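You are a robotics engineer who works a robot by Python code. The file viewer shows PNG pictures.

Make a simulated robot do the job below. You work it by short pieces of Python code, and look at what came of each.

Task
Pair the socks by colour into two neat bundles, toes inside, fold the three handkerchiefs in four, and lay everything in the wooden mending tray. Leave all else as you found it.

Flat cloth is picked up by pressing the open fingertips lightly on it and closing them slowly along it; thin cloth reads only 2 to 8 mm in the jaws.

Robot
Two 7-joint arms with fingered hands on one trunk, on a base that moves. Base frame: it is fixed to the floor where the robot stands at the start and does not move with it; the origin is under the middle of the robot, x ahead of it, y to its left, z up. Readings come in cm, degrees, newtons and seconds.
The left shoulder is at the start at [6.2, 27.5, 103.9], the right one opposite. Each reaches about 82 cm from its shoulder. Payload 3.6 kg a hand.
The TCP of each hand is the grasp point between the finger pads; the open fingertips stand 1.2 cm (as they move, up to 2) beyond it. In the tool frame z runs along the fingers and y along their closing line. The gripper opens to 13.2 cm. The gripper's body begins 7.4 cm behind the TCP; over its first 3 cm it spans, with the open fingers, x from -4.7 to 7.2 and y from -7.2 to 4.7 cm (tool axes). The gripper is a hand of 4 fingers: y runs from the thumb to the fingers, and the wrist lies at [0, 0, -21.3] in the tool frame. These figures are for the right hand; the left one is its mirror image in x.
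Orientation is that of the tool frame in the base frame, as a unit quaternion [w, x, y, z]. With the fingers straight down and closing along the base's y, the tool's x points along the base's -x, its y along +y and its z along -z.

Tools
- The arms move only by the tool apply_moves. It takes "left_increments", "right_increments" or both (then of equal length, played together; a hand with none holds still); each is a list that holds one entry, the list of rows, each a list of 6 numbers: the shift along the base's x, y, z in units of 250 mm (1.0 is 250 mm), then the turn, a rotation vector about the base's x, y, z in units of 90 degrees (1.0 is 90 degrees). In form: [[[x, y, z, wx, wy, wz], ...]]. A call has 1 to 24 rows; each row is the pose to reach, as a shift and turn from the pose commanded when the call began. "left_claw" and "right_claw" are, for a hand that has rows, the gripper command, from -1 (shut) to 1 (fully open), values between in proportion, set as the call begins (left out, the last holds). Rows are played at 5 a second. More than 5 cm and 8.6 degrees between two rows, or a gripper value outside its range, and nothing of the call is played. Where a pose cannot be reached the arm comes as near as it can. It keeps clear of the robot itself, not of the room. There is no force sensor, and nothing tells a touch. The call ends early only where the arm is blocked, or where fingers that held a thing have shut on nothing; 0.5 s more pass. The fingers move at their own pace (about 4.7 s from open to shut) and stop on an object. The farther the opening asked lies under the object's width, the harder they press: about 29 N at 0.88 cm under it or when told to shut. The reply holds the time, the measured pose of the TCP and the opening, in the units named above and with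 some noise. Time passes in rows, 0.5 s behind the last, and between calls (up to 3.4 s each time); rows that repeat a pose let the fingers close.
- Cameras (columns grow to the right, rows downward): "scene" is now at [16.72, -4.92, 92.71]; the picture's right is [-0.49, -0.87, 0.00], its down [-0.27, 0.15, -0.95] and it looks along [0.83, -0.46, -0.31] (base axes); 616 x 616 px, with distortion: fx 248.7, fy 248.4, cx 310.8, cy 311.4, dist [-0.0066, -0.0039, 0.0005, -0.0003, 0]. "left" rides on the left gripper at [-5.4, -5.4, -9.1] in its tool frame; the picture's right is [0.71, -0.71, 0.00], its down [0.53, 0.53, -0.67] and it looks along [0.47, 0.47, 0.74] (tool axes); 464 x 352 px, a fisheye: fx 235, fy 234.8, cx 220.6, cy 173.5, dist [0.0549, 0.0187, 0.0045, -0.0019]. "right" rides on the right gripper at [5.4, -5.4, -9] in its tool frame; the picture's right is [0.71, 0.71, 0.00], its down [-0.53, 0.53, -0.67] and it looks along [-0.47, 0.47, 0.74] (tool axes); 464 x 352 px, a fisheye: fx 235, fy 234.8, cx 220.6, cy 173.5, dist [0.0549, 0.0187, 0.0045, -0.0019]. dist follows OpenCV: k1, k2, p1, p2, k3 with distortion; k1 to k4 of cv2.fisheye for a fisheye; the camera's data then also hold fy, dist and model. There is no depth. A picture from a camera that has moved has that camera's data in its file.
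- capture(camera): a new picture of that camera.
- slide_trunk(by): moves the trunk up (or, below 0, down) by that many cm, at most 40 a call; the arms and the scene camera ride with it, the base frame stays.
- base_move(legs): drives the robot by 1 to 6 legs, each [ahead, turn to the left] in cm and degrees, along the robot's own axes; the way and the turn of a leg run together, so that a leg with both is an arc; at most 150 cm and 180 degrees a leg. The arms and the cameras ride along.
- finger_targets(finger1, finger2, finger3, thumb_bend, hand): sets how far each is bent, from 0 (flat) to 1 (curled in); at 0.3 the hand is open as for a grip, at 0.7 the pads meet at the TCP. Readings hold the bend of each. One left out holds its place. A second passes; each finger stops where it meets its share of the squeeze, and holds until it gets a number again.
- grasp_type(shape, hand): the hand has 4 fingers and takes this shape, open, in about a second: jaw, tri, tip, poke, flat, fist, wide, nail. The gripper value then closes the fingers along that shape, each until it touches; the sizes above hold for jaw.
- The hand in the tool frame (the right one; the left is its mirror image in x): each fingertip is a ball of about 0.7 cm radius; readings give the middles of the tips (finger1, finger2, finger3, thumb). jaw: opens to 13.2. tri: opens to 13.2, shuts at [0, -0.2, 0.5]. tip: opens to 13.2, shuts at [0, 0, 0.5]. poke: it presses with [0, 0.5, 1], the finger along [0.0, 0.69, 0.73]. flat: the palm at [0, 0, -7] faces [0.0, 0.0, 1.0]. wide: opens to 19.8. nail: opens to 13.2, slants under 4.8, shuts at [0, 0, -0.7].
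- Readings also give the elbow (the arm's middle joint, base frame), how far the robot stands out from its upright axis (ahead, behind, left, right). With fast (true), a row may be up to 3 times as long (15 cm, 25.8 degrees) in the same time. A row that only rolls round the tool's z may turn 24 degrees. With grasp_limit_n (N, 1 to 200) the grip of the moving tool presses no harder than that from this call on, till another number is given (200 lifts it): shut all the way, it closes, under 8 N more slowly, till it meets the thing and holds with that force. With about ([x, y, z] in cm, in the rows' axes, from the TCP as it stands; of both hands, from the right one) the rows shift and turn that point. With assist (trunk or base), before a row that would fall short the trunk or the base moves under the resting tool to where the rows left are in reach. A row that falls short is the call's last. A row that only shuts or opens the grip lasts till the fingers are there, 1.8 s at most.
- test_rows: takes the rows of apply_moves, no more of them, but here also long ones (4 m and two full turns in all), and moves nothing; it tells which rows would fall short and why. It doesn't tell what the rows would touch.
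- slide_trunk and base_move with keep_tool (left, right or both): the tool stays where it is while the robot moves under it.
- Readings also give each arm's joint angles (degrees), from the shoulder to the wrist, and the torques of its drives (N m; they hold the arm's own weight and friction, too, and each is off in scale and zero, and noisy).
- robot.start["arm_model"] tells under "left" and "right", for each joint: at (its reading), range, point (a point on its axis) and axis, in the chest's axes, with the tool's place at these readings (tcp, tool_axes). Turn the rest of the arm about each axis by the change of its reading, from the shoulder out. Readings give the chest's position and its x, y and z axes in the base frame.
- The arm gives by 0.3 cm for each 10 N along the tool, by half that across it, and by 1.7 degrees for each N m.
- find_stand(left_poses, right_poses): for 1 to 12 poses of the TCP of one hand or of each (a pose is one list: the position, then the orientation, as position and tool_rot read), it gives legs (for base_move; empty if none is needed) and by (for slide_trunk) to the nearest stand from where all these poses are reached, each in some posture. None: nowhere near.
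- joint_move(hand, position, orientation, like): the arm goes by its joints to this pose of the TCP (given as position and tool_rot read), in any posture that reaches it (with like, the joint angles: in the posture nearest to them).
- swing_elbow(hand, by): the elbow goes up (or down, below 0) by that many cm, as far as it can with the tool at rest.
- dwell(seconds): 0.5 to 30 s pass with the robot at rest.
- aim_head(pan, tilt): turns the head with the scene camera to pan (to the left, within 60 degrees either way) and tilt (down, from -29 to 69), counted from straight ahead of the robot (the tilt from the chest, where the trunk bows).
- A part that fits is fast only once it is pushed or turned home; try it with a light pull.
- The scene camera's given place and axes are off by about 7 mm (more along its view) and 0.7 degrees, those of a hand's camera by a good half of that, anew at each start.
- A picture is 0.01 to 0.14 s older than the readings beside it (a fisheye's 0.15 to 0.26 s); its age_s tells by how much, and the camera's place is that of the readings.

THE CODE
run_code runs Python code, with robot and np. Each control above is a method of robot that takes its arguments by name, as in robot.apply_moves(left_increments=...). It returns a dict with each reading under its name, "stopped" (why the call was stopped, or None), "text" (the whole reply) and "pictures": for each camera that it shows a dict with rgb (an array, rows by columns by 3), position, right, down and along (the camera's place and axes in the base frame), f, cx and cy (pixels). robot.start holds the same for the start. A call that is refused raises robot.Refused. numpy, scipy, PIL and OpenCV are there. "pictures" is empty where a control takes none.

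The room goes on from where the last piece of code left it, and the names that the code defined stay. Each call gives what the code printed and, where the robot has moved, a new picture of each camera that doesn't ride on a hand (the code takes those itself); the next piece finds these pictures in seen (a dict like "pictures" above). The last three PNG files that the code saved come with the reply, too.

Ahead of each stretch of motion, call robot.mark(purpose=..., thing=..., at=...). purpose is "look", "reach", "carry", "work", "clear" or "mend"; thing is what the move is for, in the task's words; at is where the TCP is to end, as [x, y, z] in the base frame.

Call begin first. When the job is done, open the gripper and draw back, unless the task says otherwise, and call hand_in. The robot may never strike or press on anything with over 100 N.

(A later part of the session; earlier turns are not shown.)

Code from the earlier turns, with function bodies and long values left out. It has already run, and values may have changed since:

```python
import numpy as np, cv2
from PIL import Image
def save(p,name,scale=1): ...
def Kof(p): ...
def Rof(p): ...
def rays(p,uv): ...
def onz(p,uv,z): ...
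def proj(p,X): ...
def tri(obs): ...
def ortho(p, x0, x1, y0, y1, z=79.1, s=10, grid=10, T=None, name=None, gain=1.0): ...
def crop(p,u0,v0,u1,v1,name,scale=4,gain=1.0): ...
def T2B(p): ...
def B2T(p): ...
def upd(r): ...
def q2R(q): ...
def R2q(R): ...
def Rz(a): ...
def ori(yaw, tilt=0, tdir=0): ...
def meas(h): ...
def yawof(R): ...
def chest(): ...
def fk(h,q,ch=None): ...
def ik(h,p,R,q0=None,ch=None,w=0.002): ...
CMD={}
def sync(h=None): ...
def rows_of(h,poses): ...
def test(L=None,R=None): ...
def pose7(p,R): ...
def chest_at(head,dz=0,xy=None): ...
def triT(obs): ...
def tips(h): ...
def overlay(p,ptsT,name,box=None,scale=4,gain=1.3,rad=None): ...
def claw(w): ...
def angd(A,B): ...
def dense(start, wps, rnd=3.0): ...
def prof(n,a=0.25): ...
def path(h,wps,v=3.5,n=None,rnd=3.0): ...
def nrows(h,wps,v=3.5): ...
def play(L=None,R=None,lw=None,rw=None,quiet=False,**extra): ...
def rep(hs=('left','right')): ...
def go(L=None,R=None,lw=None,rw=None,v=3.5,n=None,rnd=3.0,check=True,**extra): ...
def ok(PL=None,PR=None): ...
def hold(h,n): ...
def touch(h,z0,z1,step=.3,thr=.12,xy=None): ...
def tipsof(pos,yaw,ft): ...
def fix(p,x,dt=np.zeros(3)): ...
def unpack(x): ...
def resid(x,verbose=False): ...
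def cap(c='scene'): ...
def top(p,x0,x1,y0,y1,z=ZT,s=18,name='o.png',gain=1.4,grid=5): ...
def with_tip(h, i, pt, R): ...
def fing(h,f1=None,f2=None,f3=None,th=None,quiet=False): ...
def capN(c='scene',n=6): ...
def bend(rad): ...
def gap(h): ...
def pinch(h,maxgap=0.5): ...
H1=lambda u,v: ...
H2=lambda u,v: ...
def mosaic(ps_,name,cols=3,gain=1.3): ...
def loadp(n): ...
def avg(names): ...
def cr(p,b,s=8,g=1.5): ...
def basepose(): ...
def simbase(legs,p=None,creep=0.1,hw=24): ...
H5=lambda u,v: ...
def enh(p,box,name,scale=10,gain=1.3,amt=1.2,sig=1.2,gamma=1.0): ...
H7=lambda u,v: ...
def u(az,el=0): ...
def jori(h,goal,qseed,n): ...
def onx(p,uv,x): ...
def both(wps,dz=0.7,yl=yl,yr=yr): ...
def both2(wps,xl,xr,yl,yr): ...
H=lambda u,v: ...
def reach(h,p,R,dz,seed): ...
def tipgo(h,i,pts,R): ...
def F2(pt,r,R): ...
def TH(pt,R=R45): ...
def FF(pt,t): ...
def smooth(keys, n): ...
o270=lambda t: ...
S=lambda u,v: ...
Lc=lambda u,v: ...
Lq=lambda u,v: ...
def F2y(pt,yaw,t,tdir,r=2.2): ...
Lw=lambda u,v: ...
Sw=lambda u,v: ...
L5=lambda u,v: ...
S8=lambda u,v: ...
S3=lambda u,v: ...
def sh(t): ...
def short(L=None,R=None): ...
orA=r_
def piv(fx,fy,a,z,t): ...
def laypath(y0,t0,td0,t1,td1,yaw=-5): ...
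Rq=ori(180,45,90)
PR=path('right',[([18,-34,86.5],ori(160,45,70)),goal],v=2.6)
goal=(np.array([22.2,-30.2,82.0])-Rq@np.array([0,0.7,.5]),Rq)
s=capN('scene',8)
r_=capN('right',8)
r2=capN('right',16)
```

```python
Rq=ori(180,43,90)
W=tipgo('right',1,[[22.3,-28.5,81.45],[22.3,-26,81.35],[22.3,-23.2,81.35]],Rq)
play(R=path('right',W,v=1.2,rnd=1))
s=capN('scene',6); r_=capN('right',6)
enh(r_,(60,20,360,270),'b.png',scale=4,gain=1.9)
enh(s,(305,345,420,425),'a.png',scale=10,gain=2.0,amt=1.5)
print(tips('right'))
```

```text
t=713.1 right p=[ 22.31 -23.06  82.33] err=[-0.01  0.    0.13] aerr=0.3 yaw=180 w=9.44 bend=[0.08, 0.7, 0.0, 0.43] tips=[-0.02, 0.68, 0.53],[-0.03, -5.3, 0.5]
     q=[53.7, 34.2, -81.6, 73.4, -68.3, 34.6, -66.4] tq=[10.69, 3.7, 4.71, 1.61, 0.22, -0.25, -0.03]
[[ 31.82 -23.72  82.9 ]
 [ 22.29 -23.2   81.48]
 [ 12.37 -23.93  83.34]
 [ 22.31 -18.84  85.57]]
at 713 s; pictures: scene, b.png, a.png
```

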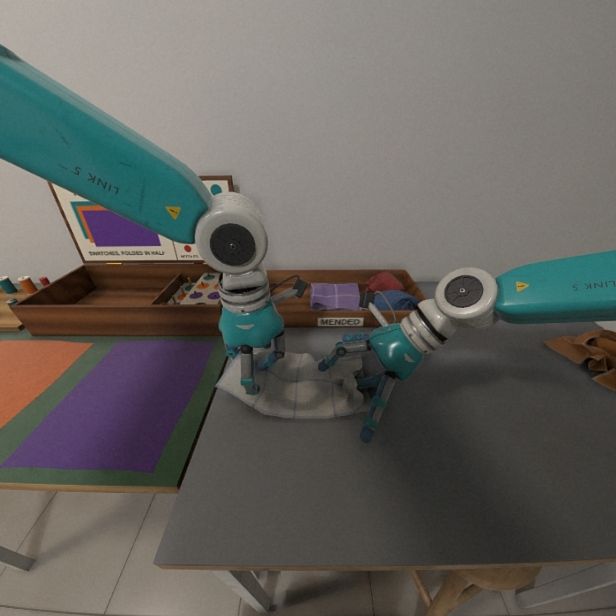

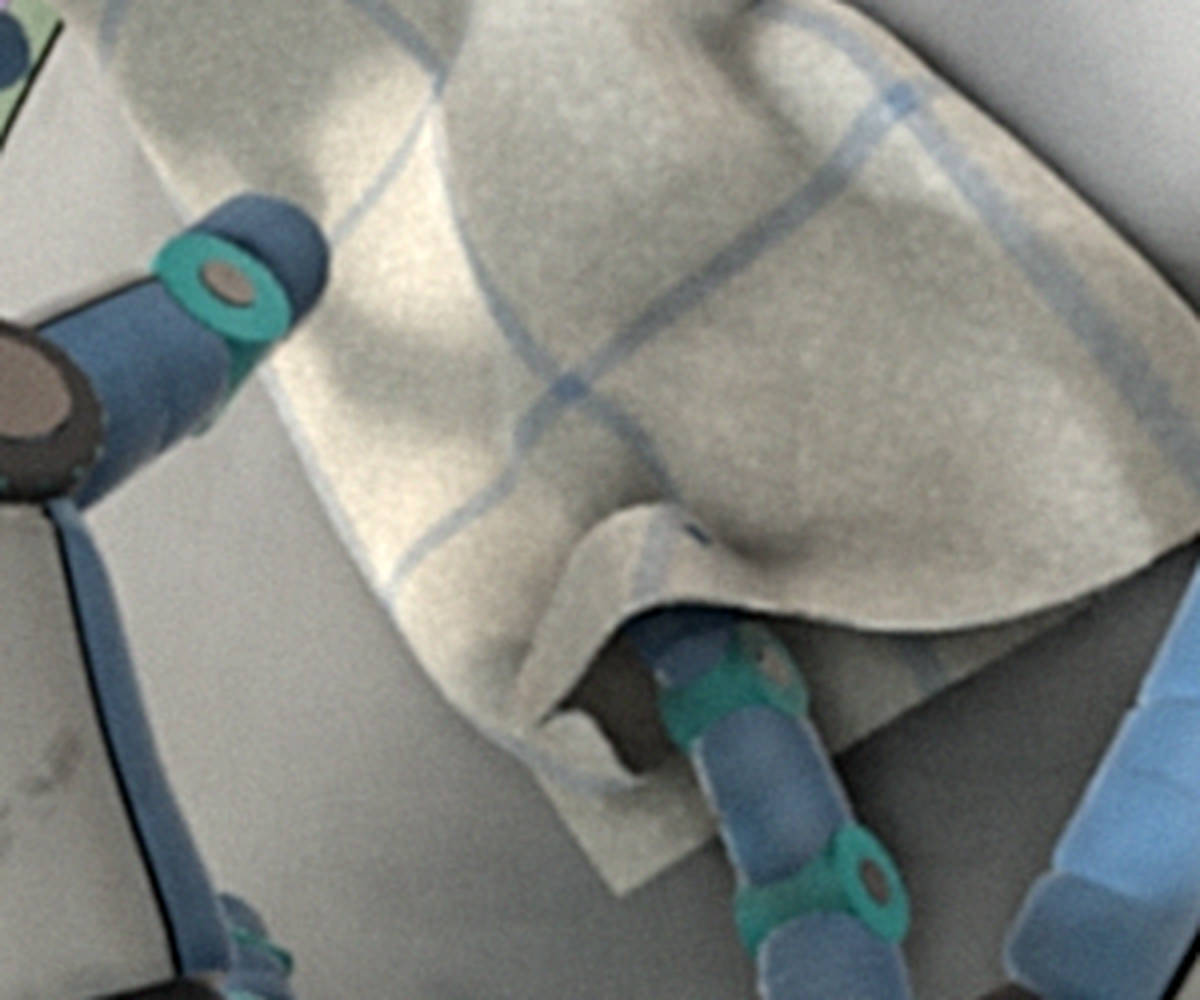

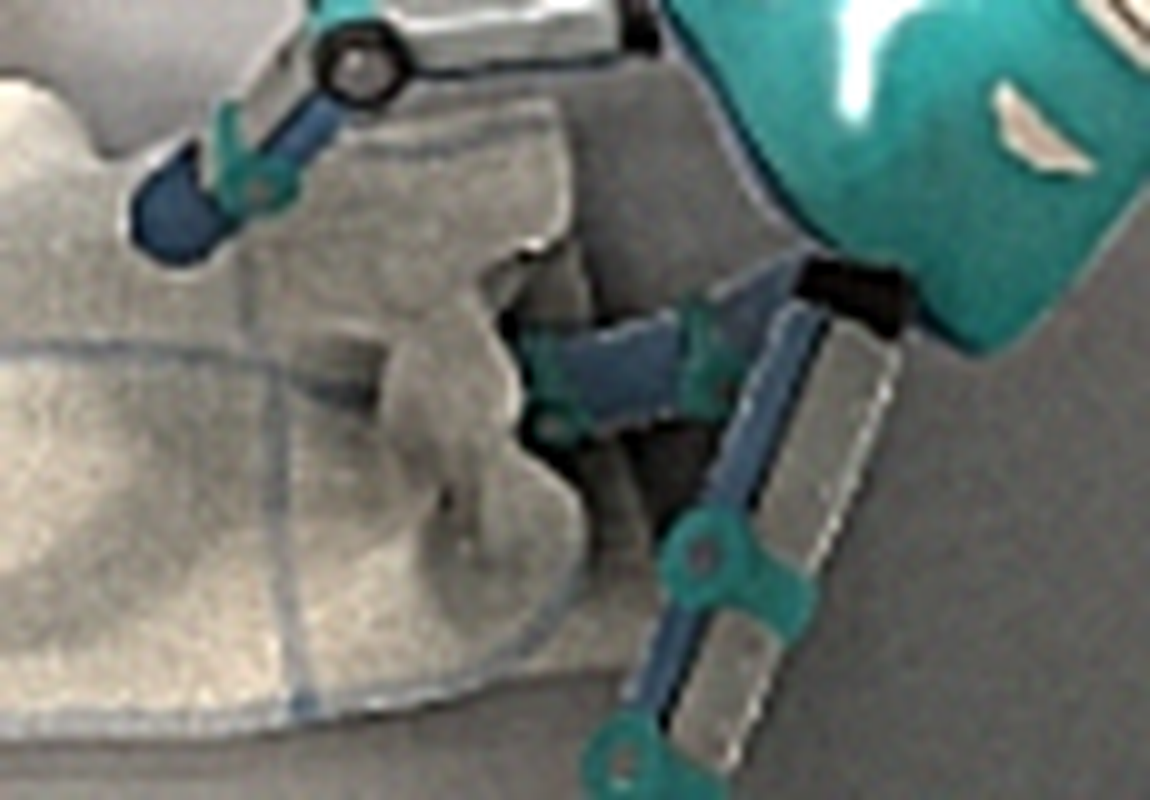

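```python
W=tipgo('right',1,[[20.5,-23.4,81.6],[18.3,-24.0,81.9]],Rq)
play(R=path('right',W,v=0.9,rnd=1))
s=capN('scene',6); r_=capN('right',6)
enh(r_,(60,20,360,270),'b.png',scale=4,gain=1.9)
enh(s,(305,345,420,435),'a.png',scale=10,gain=2.0,amt=1.5)
print(tips('right'))
```

```text
t=714.8 right p=[ 18.36 -23.87  82.91] err=[ 0.04 -0.01  0.16] aerr=0.4 yaw=180 w=9.44 bend=[0.08, 0.7, 0.0, 0.43] tips=[-0.02, 0.68, 0.53],[-0.03, -5.3, 0.5]
     q=[54.2, 40.1, -86.6, 85.7, -74.3, 28.1, -57.3] tq=[9.39, 3.68, 4.65, 1.74, 0.08, -0.49, 0.05]
[[ 27.87 -24.53  83.48]
 [ 18.34 -24.01  82.06]
 [  8.27 -24.77  83.9 ]
 [ 18.36 -19.65  86.15]]
at 715 s; pictures: scene, b.png, a.png
```

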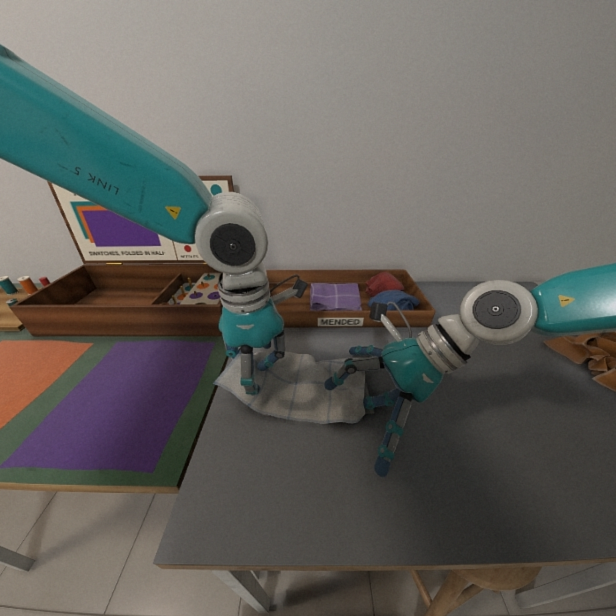

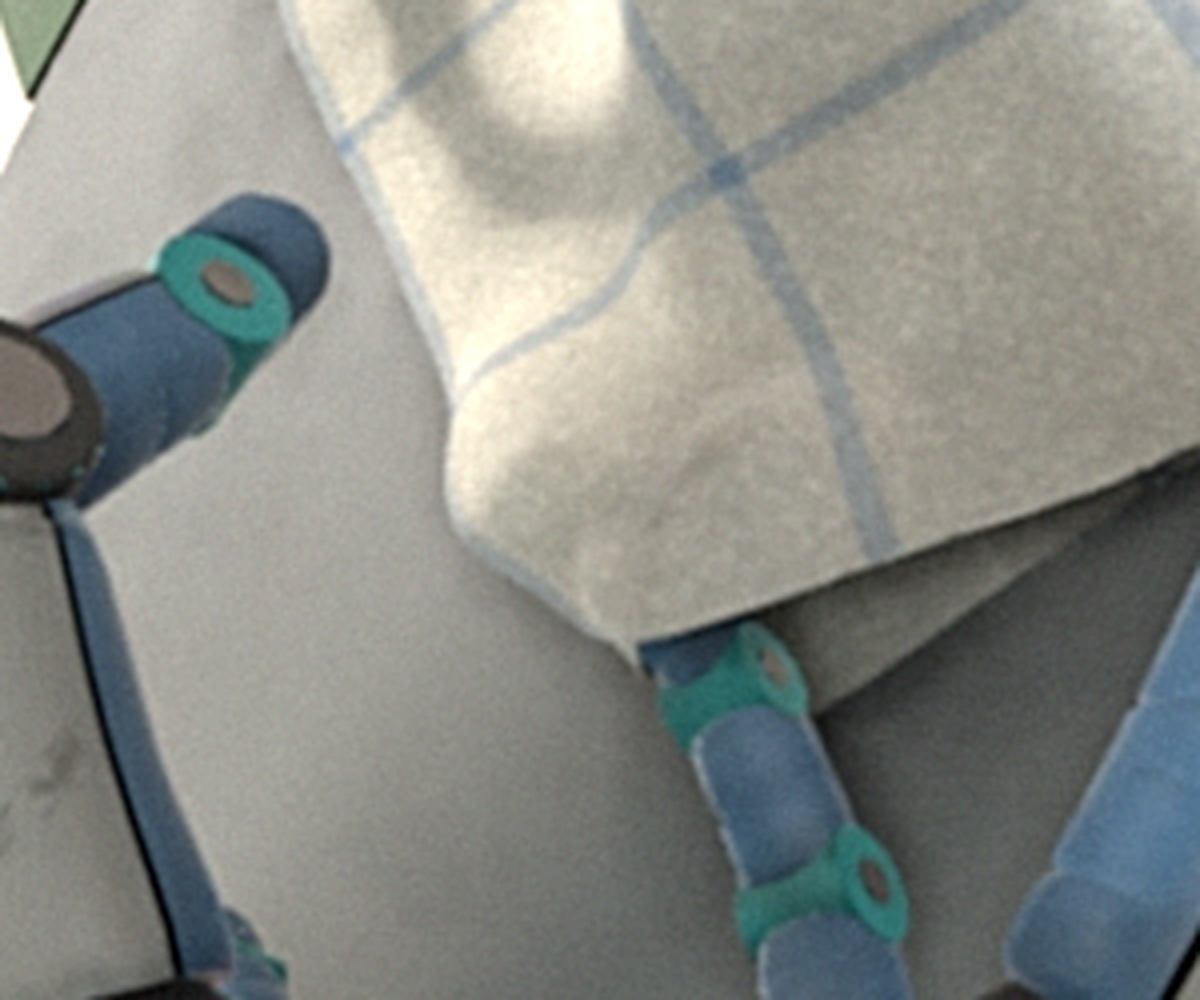

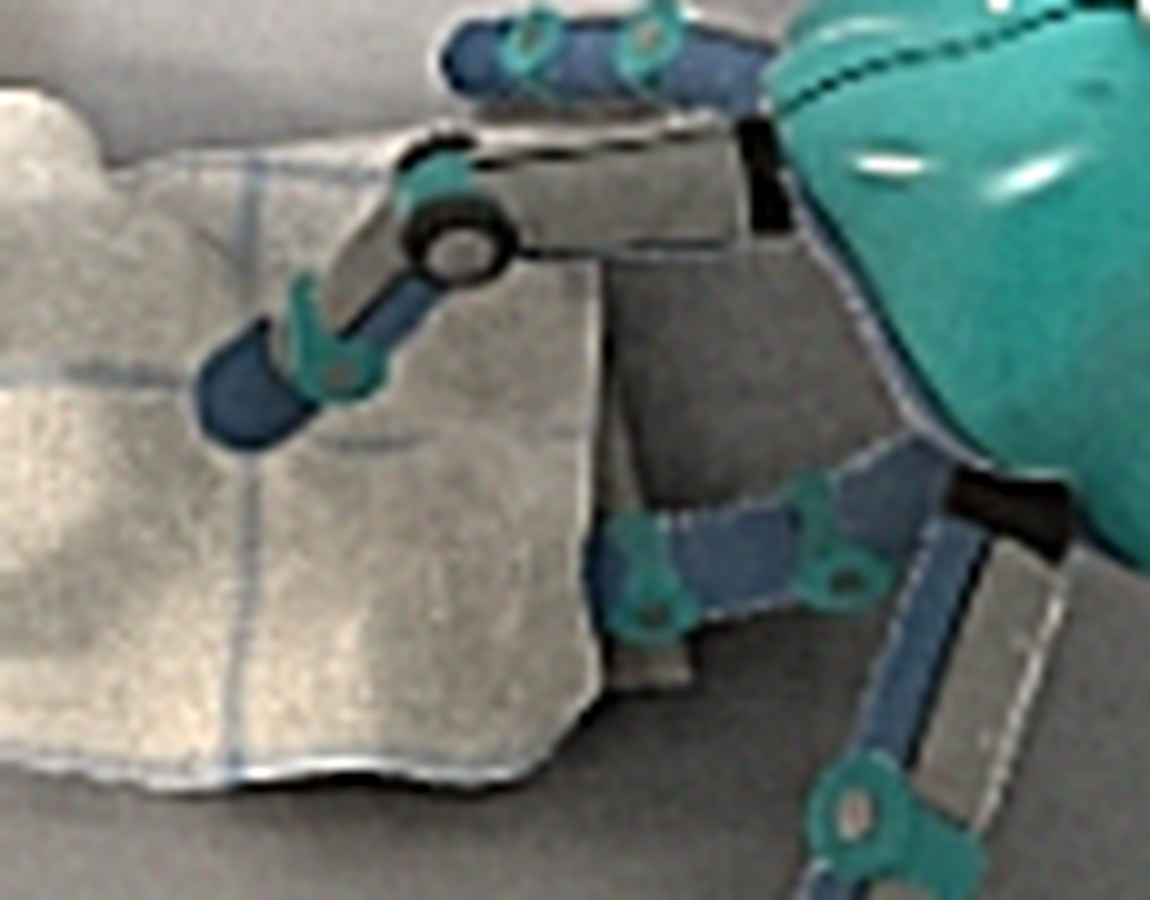

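```python
W=tipgo('right',1,[[16.8,-24.6,82.6],[15.6,-25.6,83.2]],Rq)
play(R=path('right',W,v=0.9,rnd=1))
s=capN('scene',6); r_=capN('right',6)
enh(r_,(60,20,360,270),'b.png',scale=4,gain=1.9)
enh(s,(305,345,420,445),'a.png',scale=10,gain=2.0,amt=1.5)
print(tips('right'))
```

```text
t=716.3 right p=[ 15.64 -25.47  84.23] err=[ 0.02 -0.01  0.18] aerr=0.3 yaw=180 w=9.44 bend=[0.08, 0.7, 0.0, 0.43] tips=[-0.02, 0.68, 0.53],[-0.03, -5.3, 0.5]
     q=[56.1, 45.7, -91.1, 95.1, -78.3, 23.6, -50.9] tq=[9.72, 4.44, 4.52, 1.8, 0.12, -0.44, 0.03]
[[ 25.14 -26.11  84.81]
 [ 15.61 -25.61  83.38]
 [  5.54 -26.39  85.22]
 [ 15.62 -21.24  87.47]]
at 716 s; pictures: scene, b.png, a.png
```

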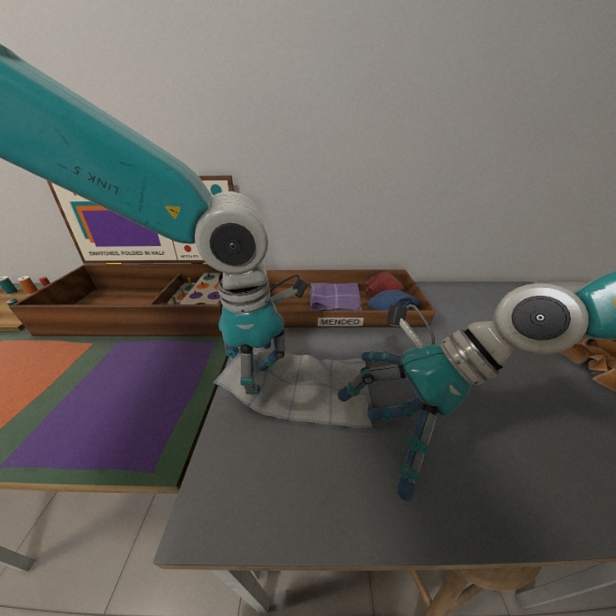

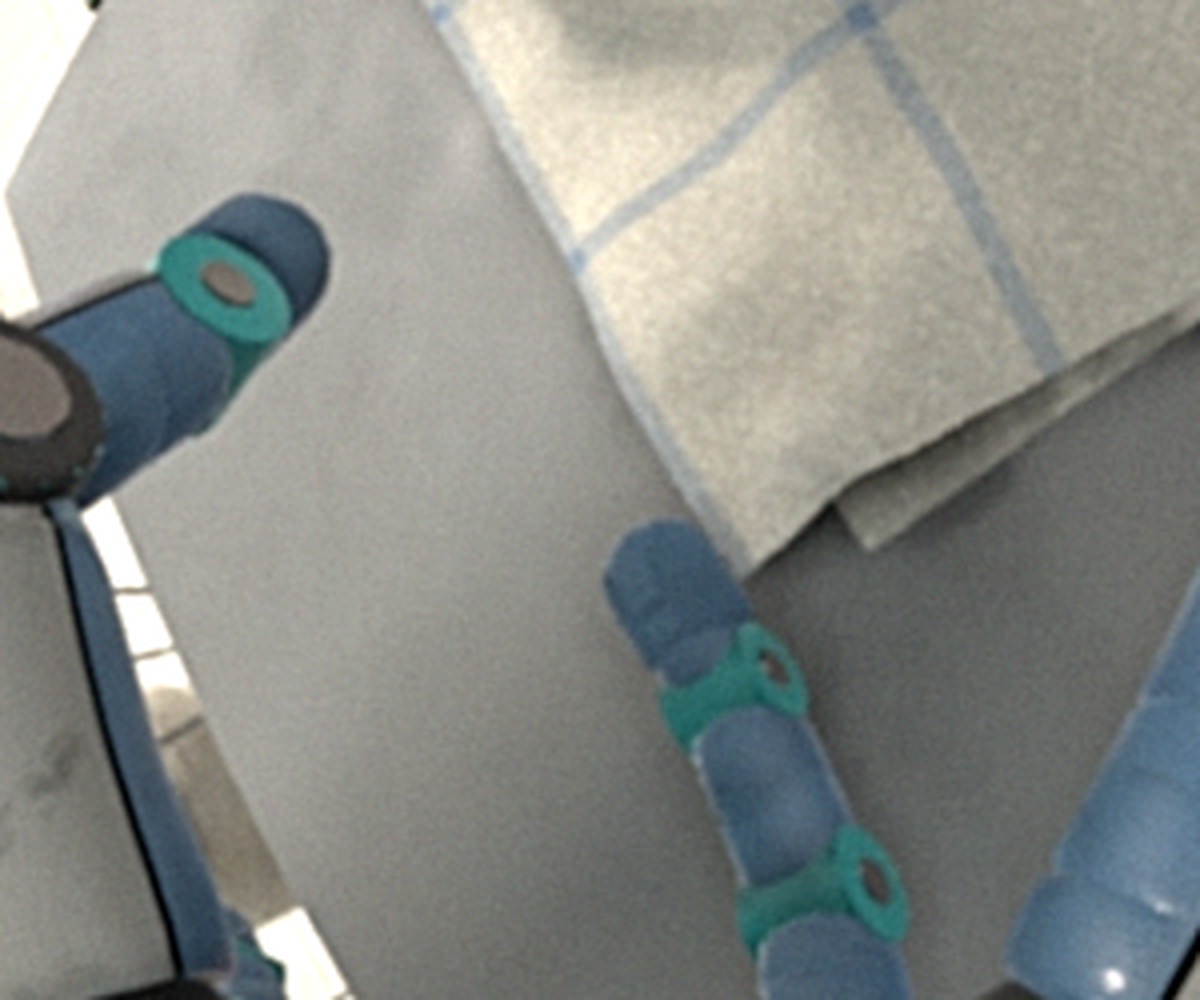

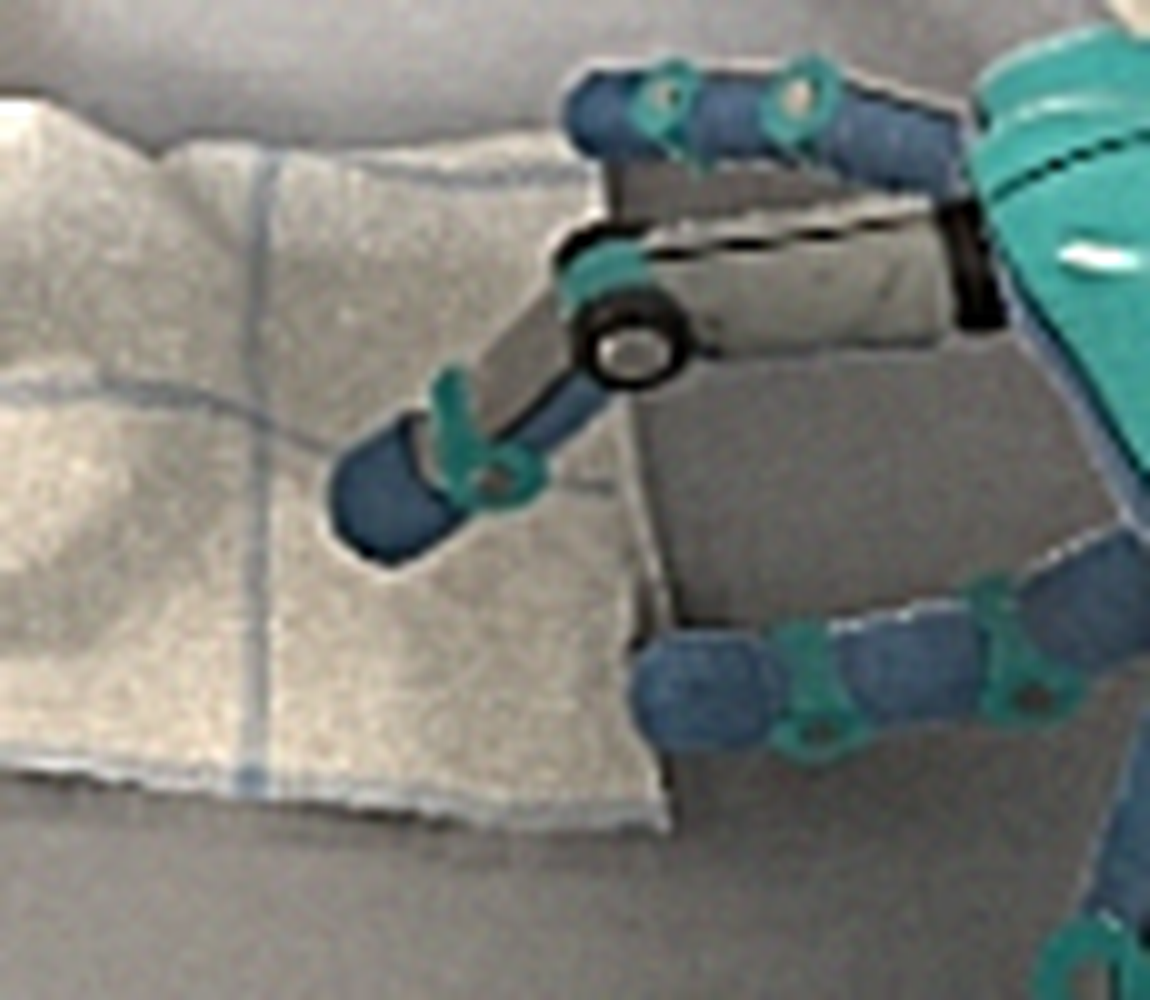

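```python
C=B2T(onz(orA,[[151.2,73.8],[207,89.5],[175.5,18],[226.5,117.5],[262,136],[338,59]],80.2)); print(C)
top(orA,12,44,-90,-58,s=28,name='c.png',gain=1.6,z=80.3)
e1=C[1]-C[0]; e2=C[2]-C[0]; print(np.degrees(np.arctan2(e1[1],e1[0])),np.degrees(np.arctan2(e2[1],e2[0])),np.linalg.norm(e1),np.linalg.norm(e2))
```

```text
[[ 33.27 -64.23  80.2 ]
 [ 27.47 -67.28  80.2 ]
 [ 35.15 -70.67  80.2 ]
 [ 23.48 -66.44  80.2 ]
 [ 18.72 -67.93  80.2 ]
 [ 20.63 -80.39  80.2 ]]
-152.30069395030682 -73.76532299706236 6.55695612102136 6.704380565739712
at 716 s; pictures: c.png
```

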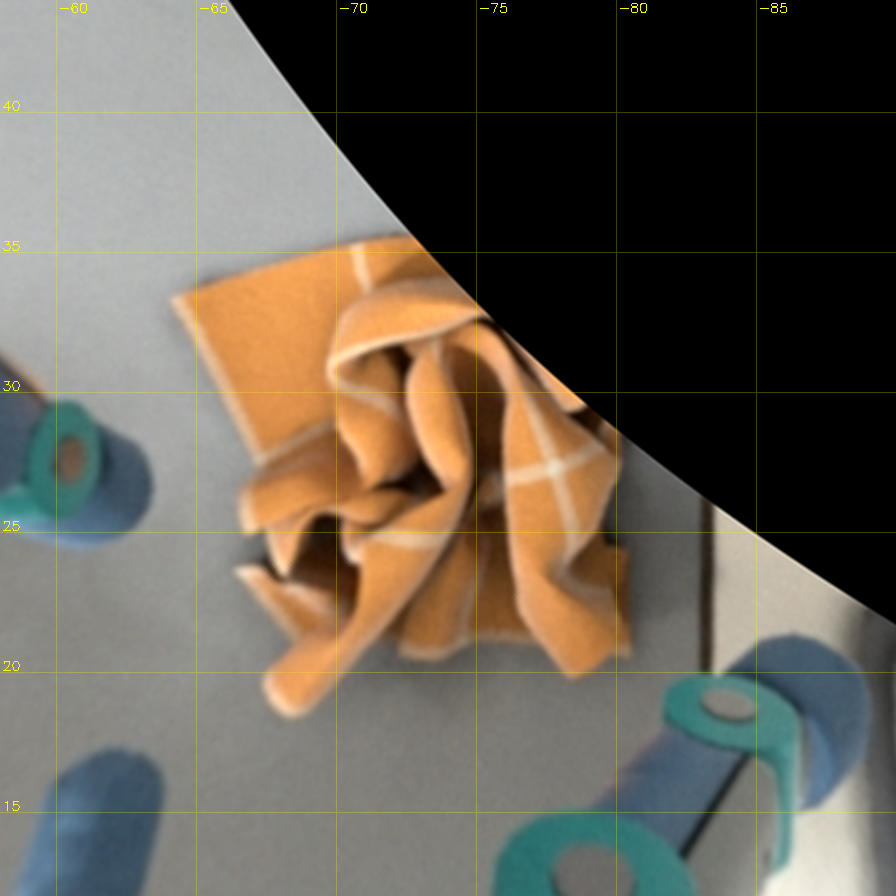

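```python
robot.mark(purpose='carry',thing='white handkerchief',at=list(T2B([30,-10,108.5])))
PL=path('left',[([22,-12,90],ori(-3,3,0)),([22.5,-16,98],ori(-8,8,0)),([24,-15.5,104.5],ori(-35,25,0)),([27,-12.5,107.5],ori(-70,55,0)),([30,-10,108.5],ori(-90,80,0))],v=3.2)
PR=path('right',[([16,-36,88],ori(178,35,90)),([31.5,-66.5,90],ori(157,0,0))],v=3.5)
print(len(PL),len(PR))
if ok(PL,PR):
    play(PL,PR,rw=3.0)
    s=capN('scene',3); l=capN('left',3); r_=capN('right',6)
    Image.fromarray(np.clip(np.hstack([l['rgb'],r_['rgb']])*1.5,0,255).astype(np.uint8)).resize((1856,704),Image.LANCZOS).save('b.png')
    enh(s,(170,170,400,400),'a.png',scale=5,gain=1.6)
```

```text
30 17
t=723.2 left p=[ 29.96  -9.98 108.54] err=[-0.04  0.02  0.04] aerr=0.4 yaw=-90 w=3.72 bend=[0.42, 0.68, 0.5, 0.72] tips=[0.05, 1.07, 0.45],[-0.01, -0.2, 0.16]
     q=[117.0, 10.8, -134.7, 111.0, -153.1, 85.6, -21.2] tq=[11.15, 5.04, 1.81, -1.06, -0.39, 0.44, 0.04]
t=723.2 right p=[ 31.52 -66.49  90.08] err=[0.02 0.01 0.08] aerr=0.5 yaw=157 w=2.96 bend=[0.05, 0.61, 0.09, 0.61] tips=[0.06, 2.19, 0.54],[0.01, -2.18, 0.59]
     q=[68.3, 55.0, -93.2, 45.2, -71.7, 64.9, -66.5] tq=[11.62, 5.99, 3.59, -1.23, 0.03, -0.05, 0.01]
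at 724 s; pictures: scene, b.png, a.png
```

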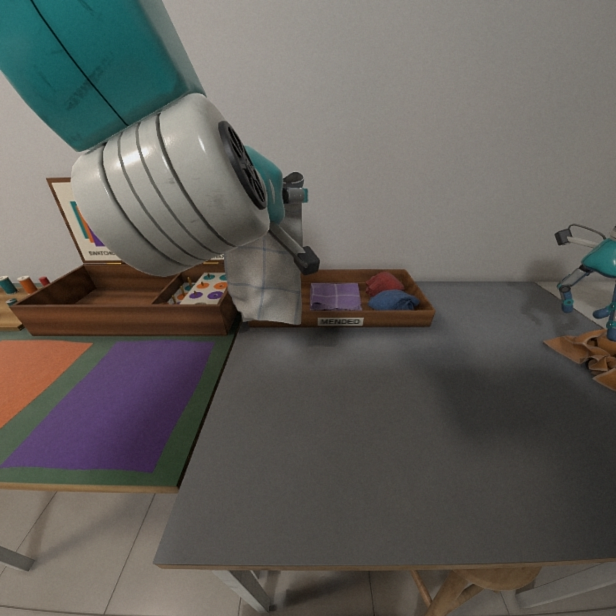

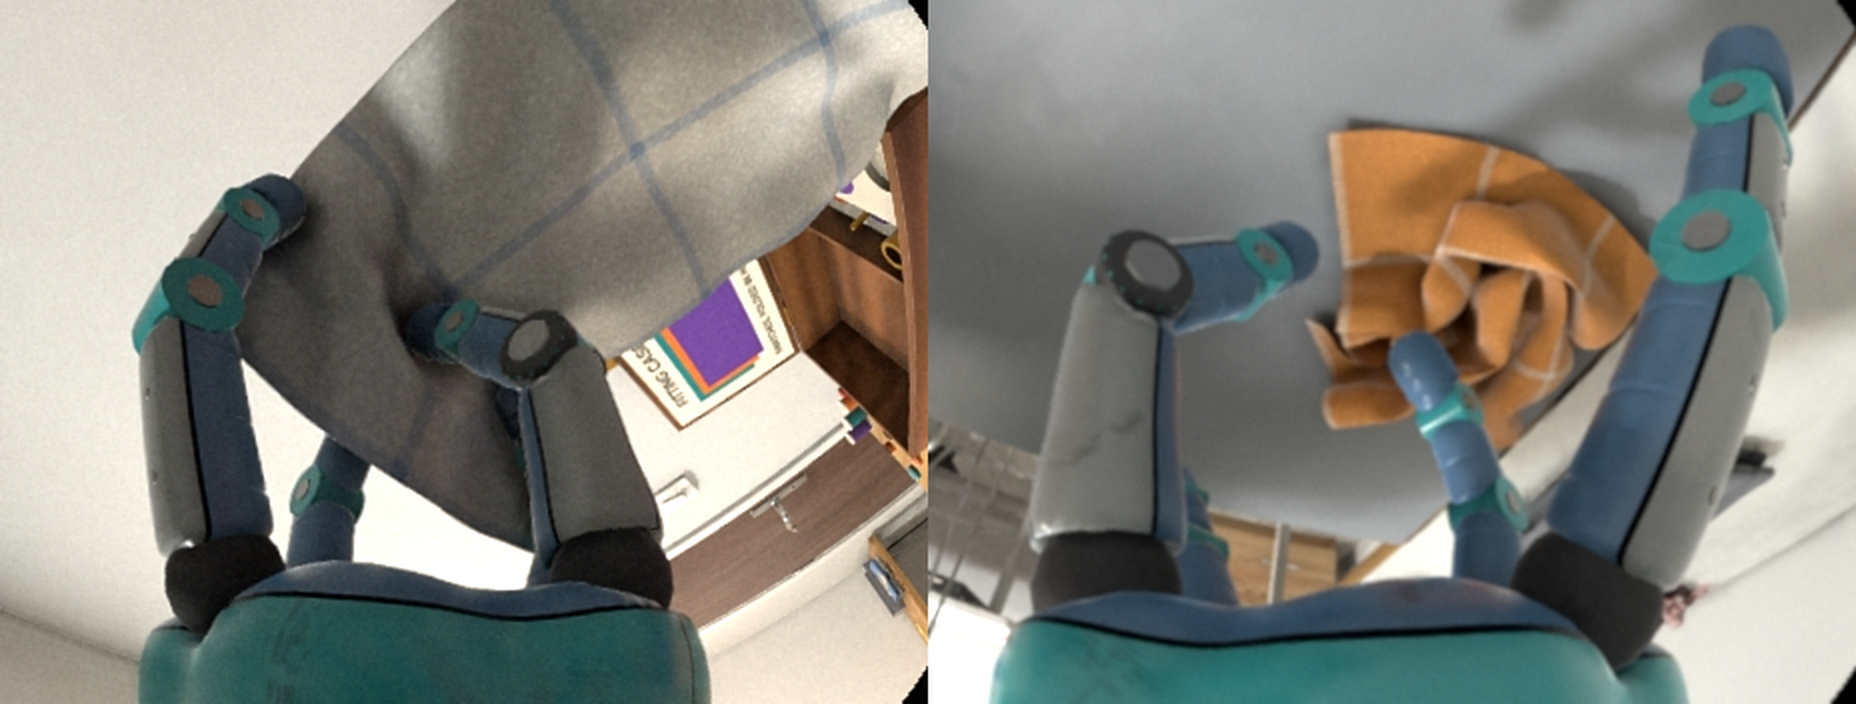

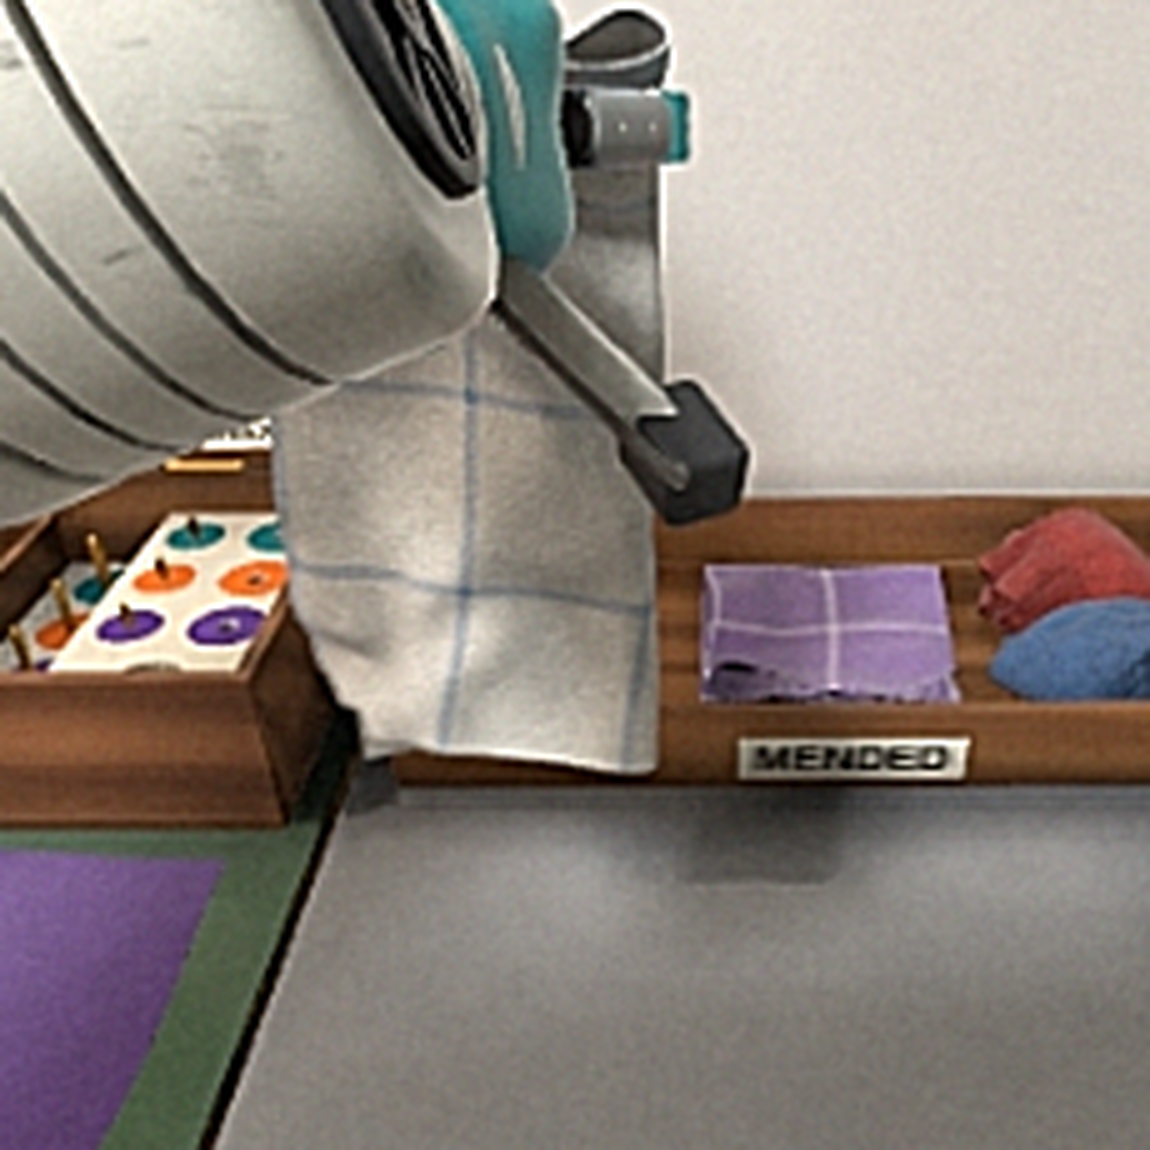

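```python
orB=r_
s=capN('scene',12); l=capN('left',8)
enh(s,(215,260,310,335),'a.png',scale=12,gain=1.7)
enh(l,(344,0,464,120),'b.png',scale=8,gain=1.4)
print(onx(s,[[242,321],[301,324],[228,284],[233,300],[238,311],[258,320],[262.5,288.5],[300,291]],31.5))
```

```text
[[ 31.5   -4.17  87.47]
 [ 31.5  -15.03  86.67]
 [ 31.5   -3.1   95.22]
 [ 31.5   -3.36  92.06]
 [ 31.5   -3.82  89.72]
 [ 31.5   -7.15  87.67]
 [ 31.5   -8.75  94.32]
 [ 31.5  -15.06  93.78]]
at 724 s; pictures: a.png, b.png
```

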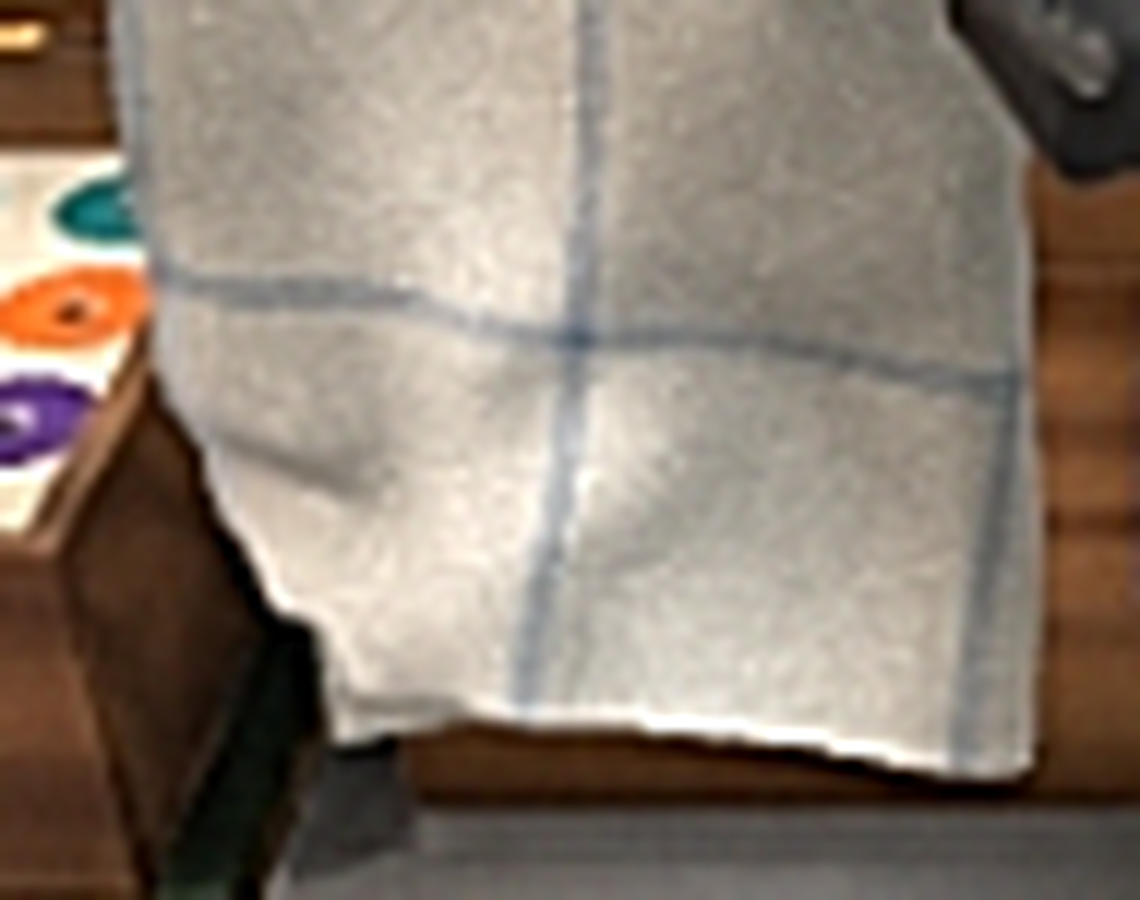

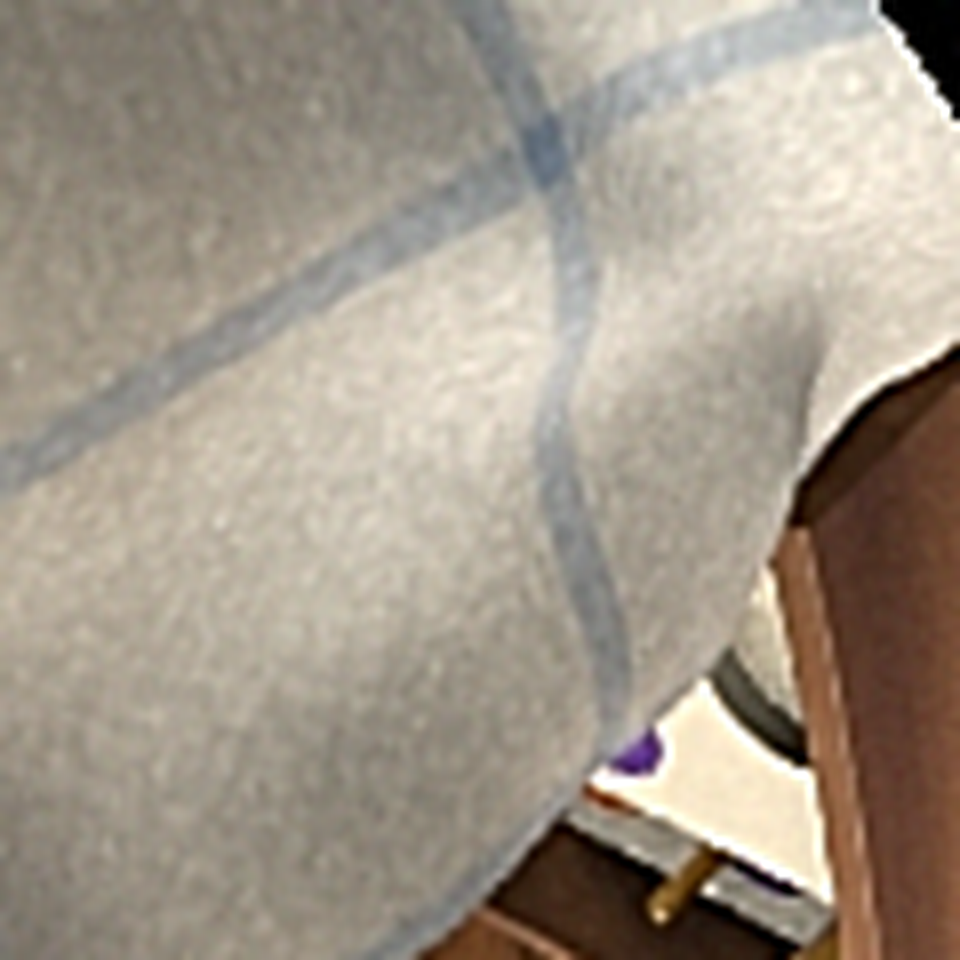

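```python
robot.mark(purpose='carry',thing='white handkerchief',at=list(T2B([42.4,-11.5,104])))
r=upd(robot.slide_trunk(by=-14,keep_tool='both')); print(r['stopped'],r['text'][:200]); sync()
print(CMD['left'][0],CMD['right'][0])
for yy in (-11.5,-11.0,-10.7):
    W=[([x,yy,z],o270(t)) for x,z,t in [(38,109.3,72),(42.3,108.3,63),(42.5,103.3,58),(44,102.5,58),(45.6,100.8,58),(49.7,96.4,58),(53.6,91.8,58),(53.3,89.6,55),(51.2,87.2,48),(49.3,85.2,41),(48.3,83.9,36)]]
    print(yy,short(L=W))
```

```text
None t: 726.8
left_position: [71.61, -9.82, 108.62]
left_tool_rot: [0.507, 0.605, 0.471, 0.394]
left_width: 3.72
left_shape: fingers
left_bend: [0.42, 0.68, 0.5, 0.72]
left_fingertips: [[-5.27, -0.04, 0.79
[ 29.9  -10.01 108.62] [ 31.54 -66.52  90.13]
-11.5 ok
-11.0 ok
-10.7 ok
at 727 s; pictures: scene
```

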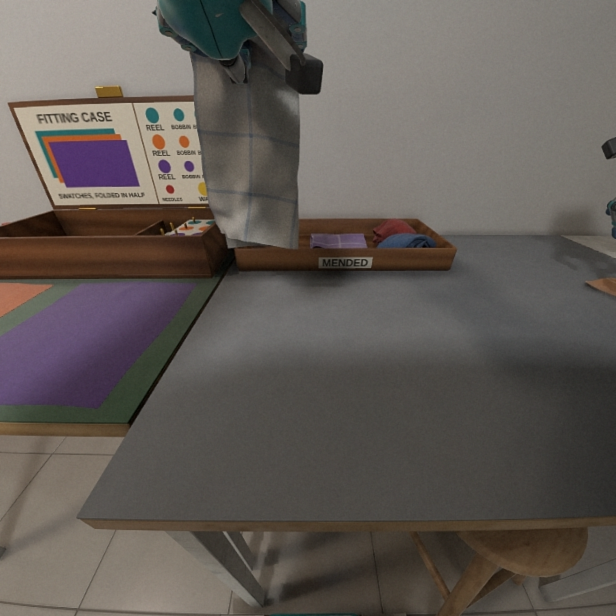

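```python
sU=s; s=capN('scene',10)
enh(s,(190,150,320,270),'a.png',scale=9,gain=1.7)
print(B2T(s['position']),B2T(sU['position']))
```

```text
[ -5.03 -16.79 101.21] [ -5.12 -16.8  115.16]
at 727 s; pictures: a.png
```

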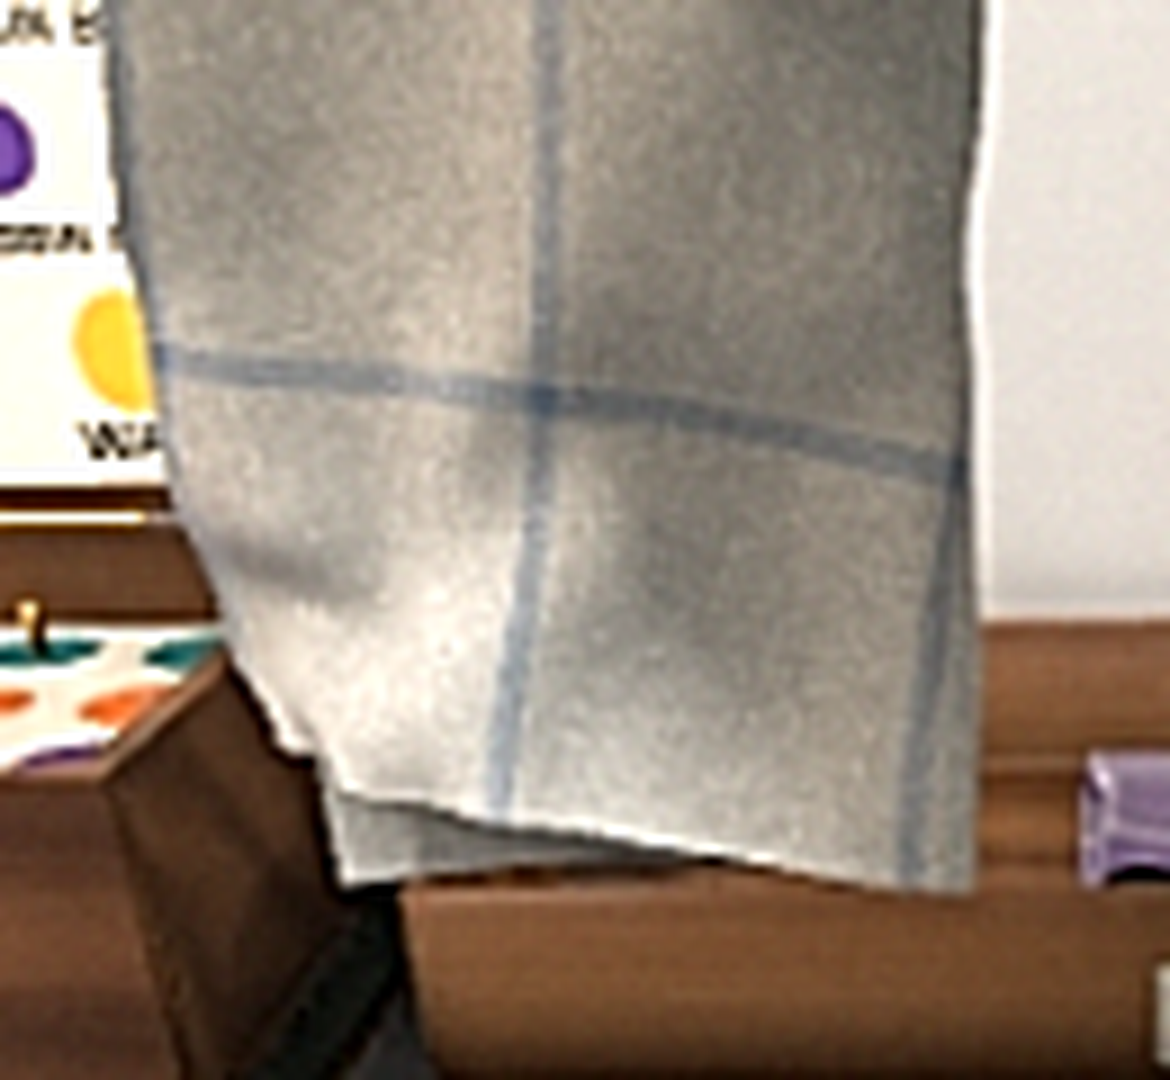

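```python
def E(box,sc,uv): return np.array([box[0]+uv[0]/sc-.5,box[1]+uv[1]/sc-.5])
bU=(215,260); bD=(190,150)
for n,a,b in [('far corner',(335,745),(342,885)),('near corner',(280,612),(282,748)),('stripe end',(522,718),(497,820)),('fold corner',(1030,775),(972,890)),('cross',(578,340),(543,398)),('left stripe',(160,275),(155,357)),('right stripe',(1020,383),(962,470))]:
    print(n,triT([(sU,E(bU,12,a)),(s,E(bD,9,b))]))
```

```text
far corner (array([30.95, -4.43, 87.75]), array([0.02, 0.02]))
near corner (array([31.36, -3.82, 89.92]), array([0.03, 0.03]))
stripe end (array([29.42, -7.66, 89.37]), array([0.05, 0.05]))
fold corner (array([ 29.68, -15.  ,  88.08]), array([0.01, 0.01]))
cross (array([29.87, -9.12, 95.36]), array([0.02, 0.02]))
left stripe (array([31.03, -3.28, 95.77]), array([0.03, 0.03]))
right stripe (array([ 30.63, -15.02,  94.21]), array([0., 0.]))
at 727 s; pictures: none, as the robot has not moved
```

```python
yy=-11.3
go(L=[([38,yy+.3,108.6],o270(72)),([42.6,yy,107.6],o270(65)),([42.8,yy,102.6],o270(62))],v=1.8,rnd=2)
s=capN('scene',4); l=capN('left',4)
enh(s,(190,90,390,280),'a.png',scale=6,gain=1.6)
enh(l,(0,0,464,352),'b.png',scale=3,gain=1.5)
```

```text
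t=729.7 left p=[ 42.86 -11.26 102.53] err=[ 0.06  0.04 -0.07] aerr=0.3 yaw=-90 w=3.72 bend=[0.42, 0.68, 0.5, 0.72] tips=[0.05, 1.07, 0.45],[-0.01, -0.2, 0.16]
     q=[123.2, 23.5, -127.3, 85.6, -129.6, 45.8, -59.5] tq=[13.71, 5.41, 3.27, -2.69, -0.49, 0.08, 0.09]
at 730 s; pictures: scene, a.png, b.png
```

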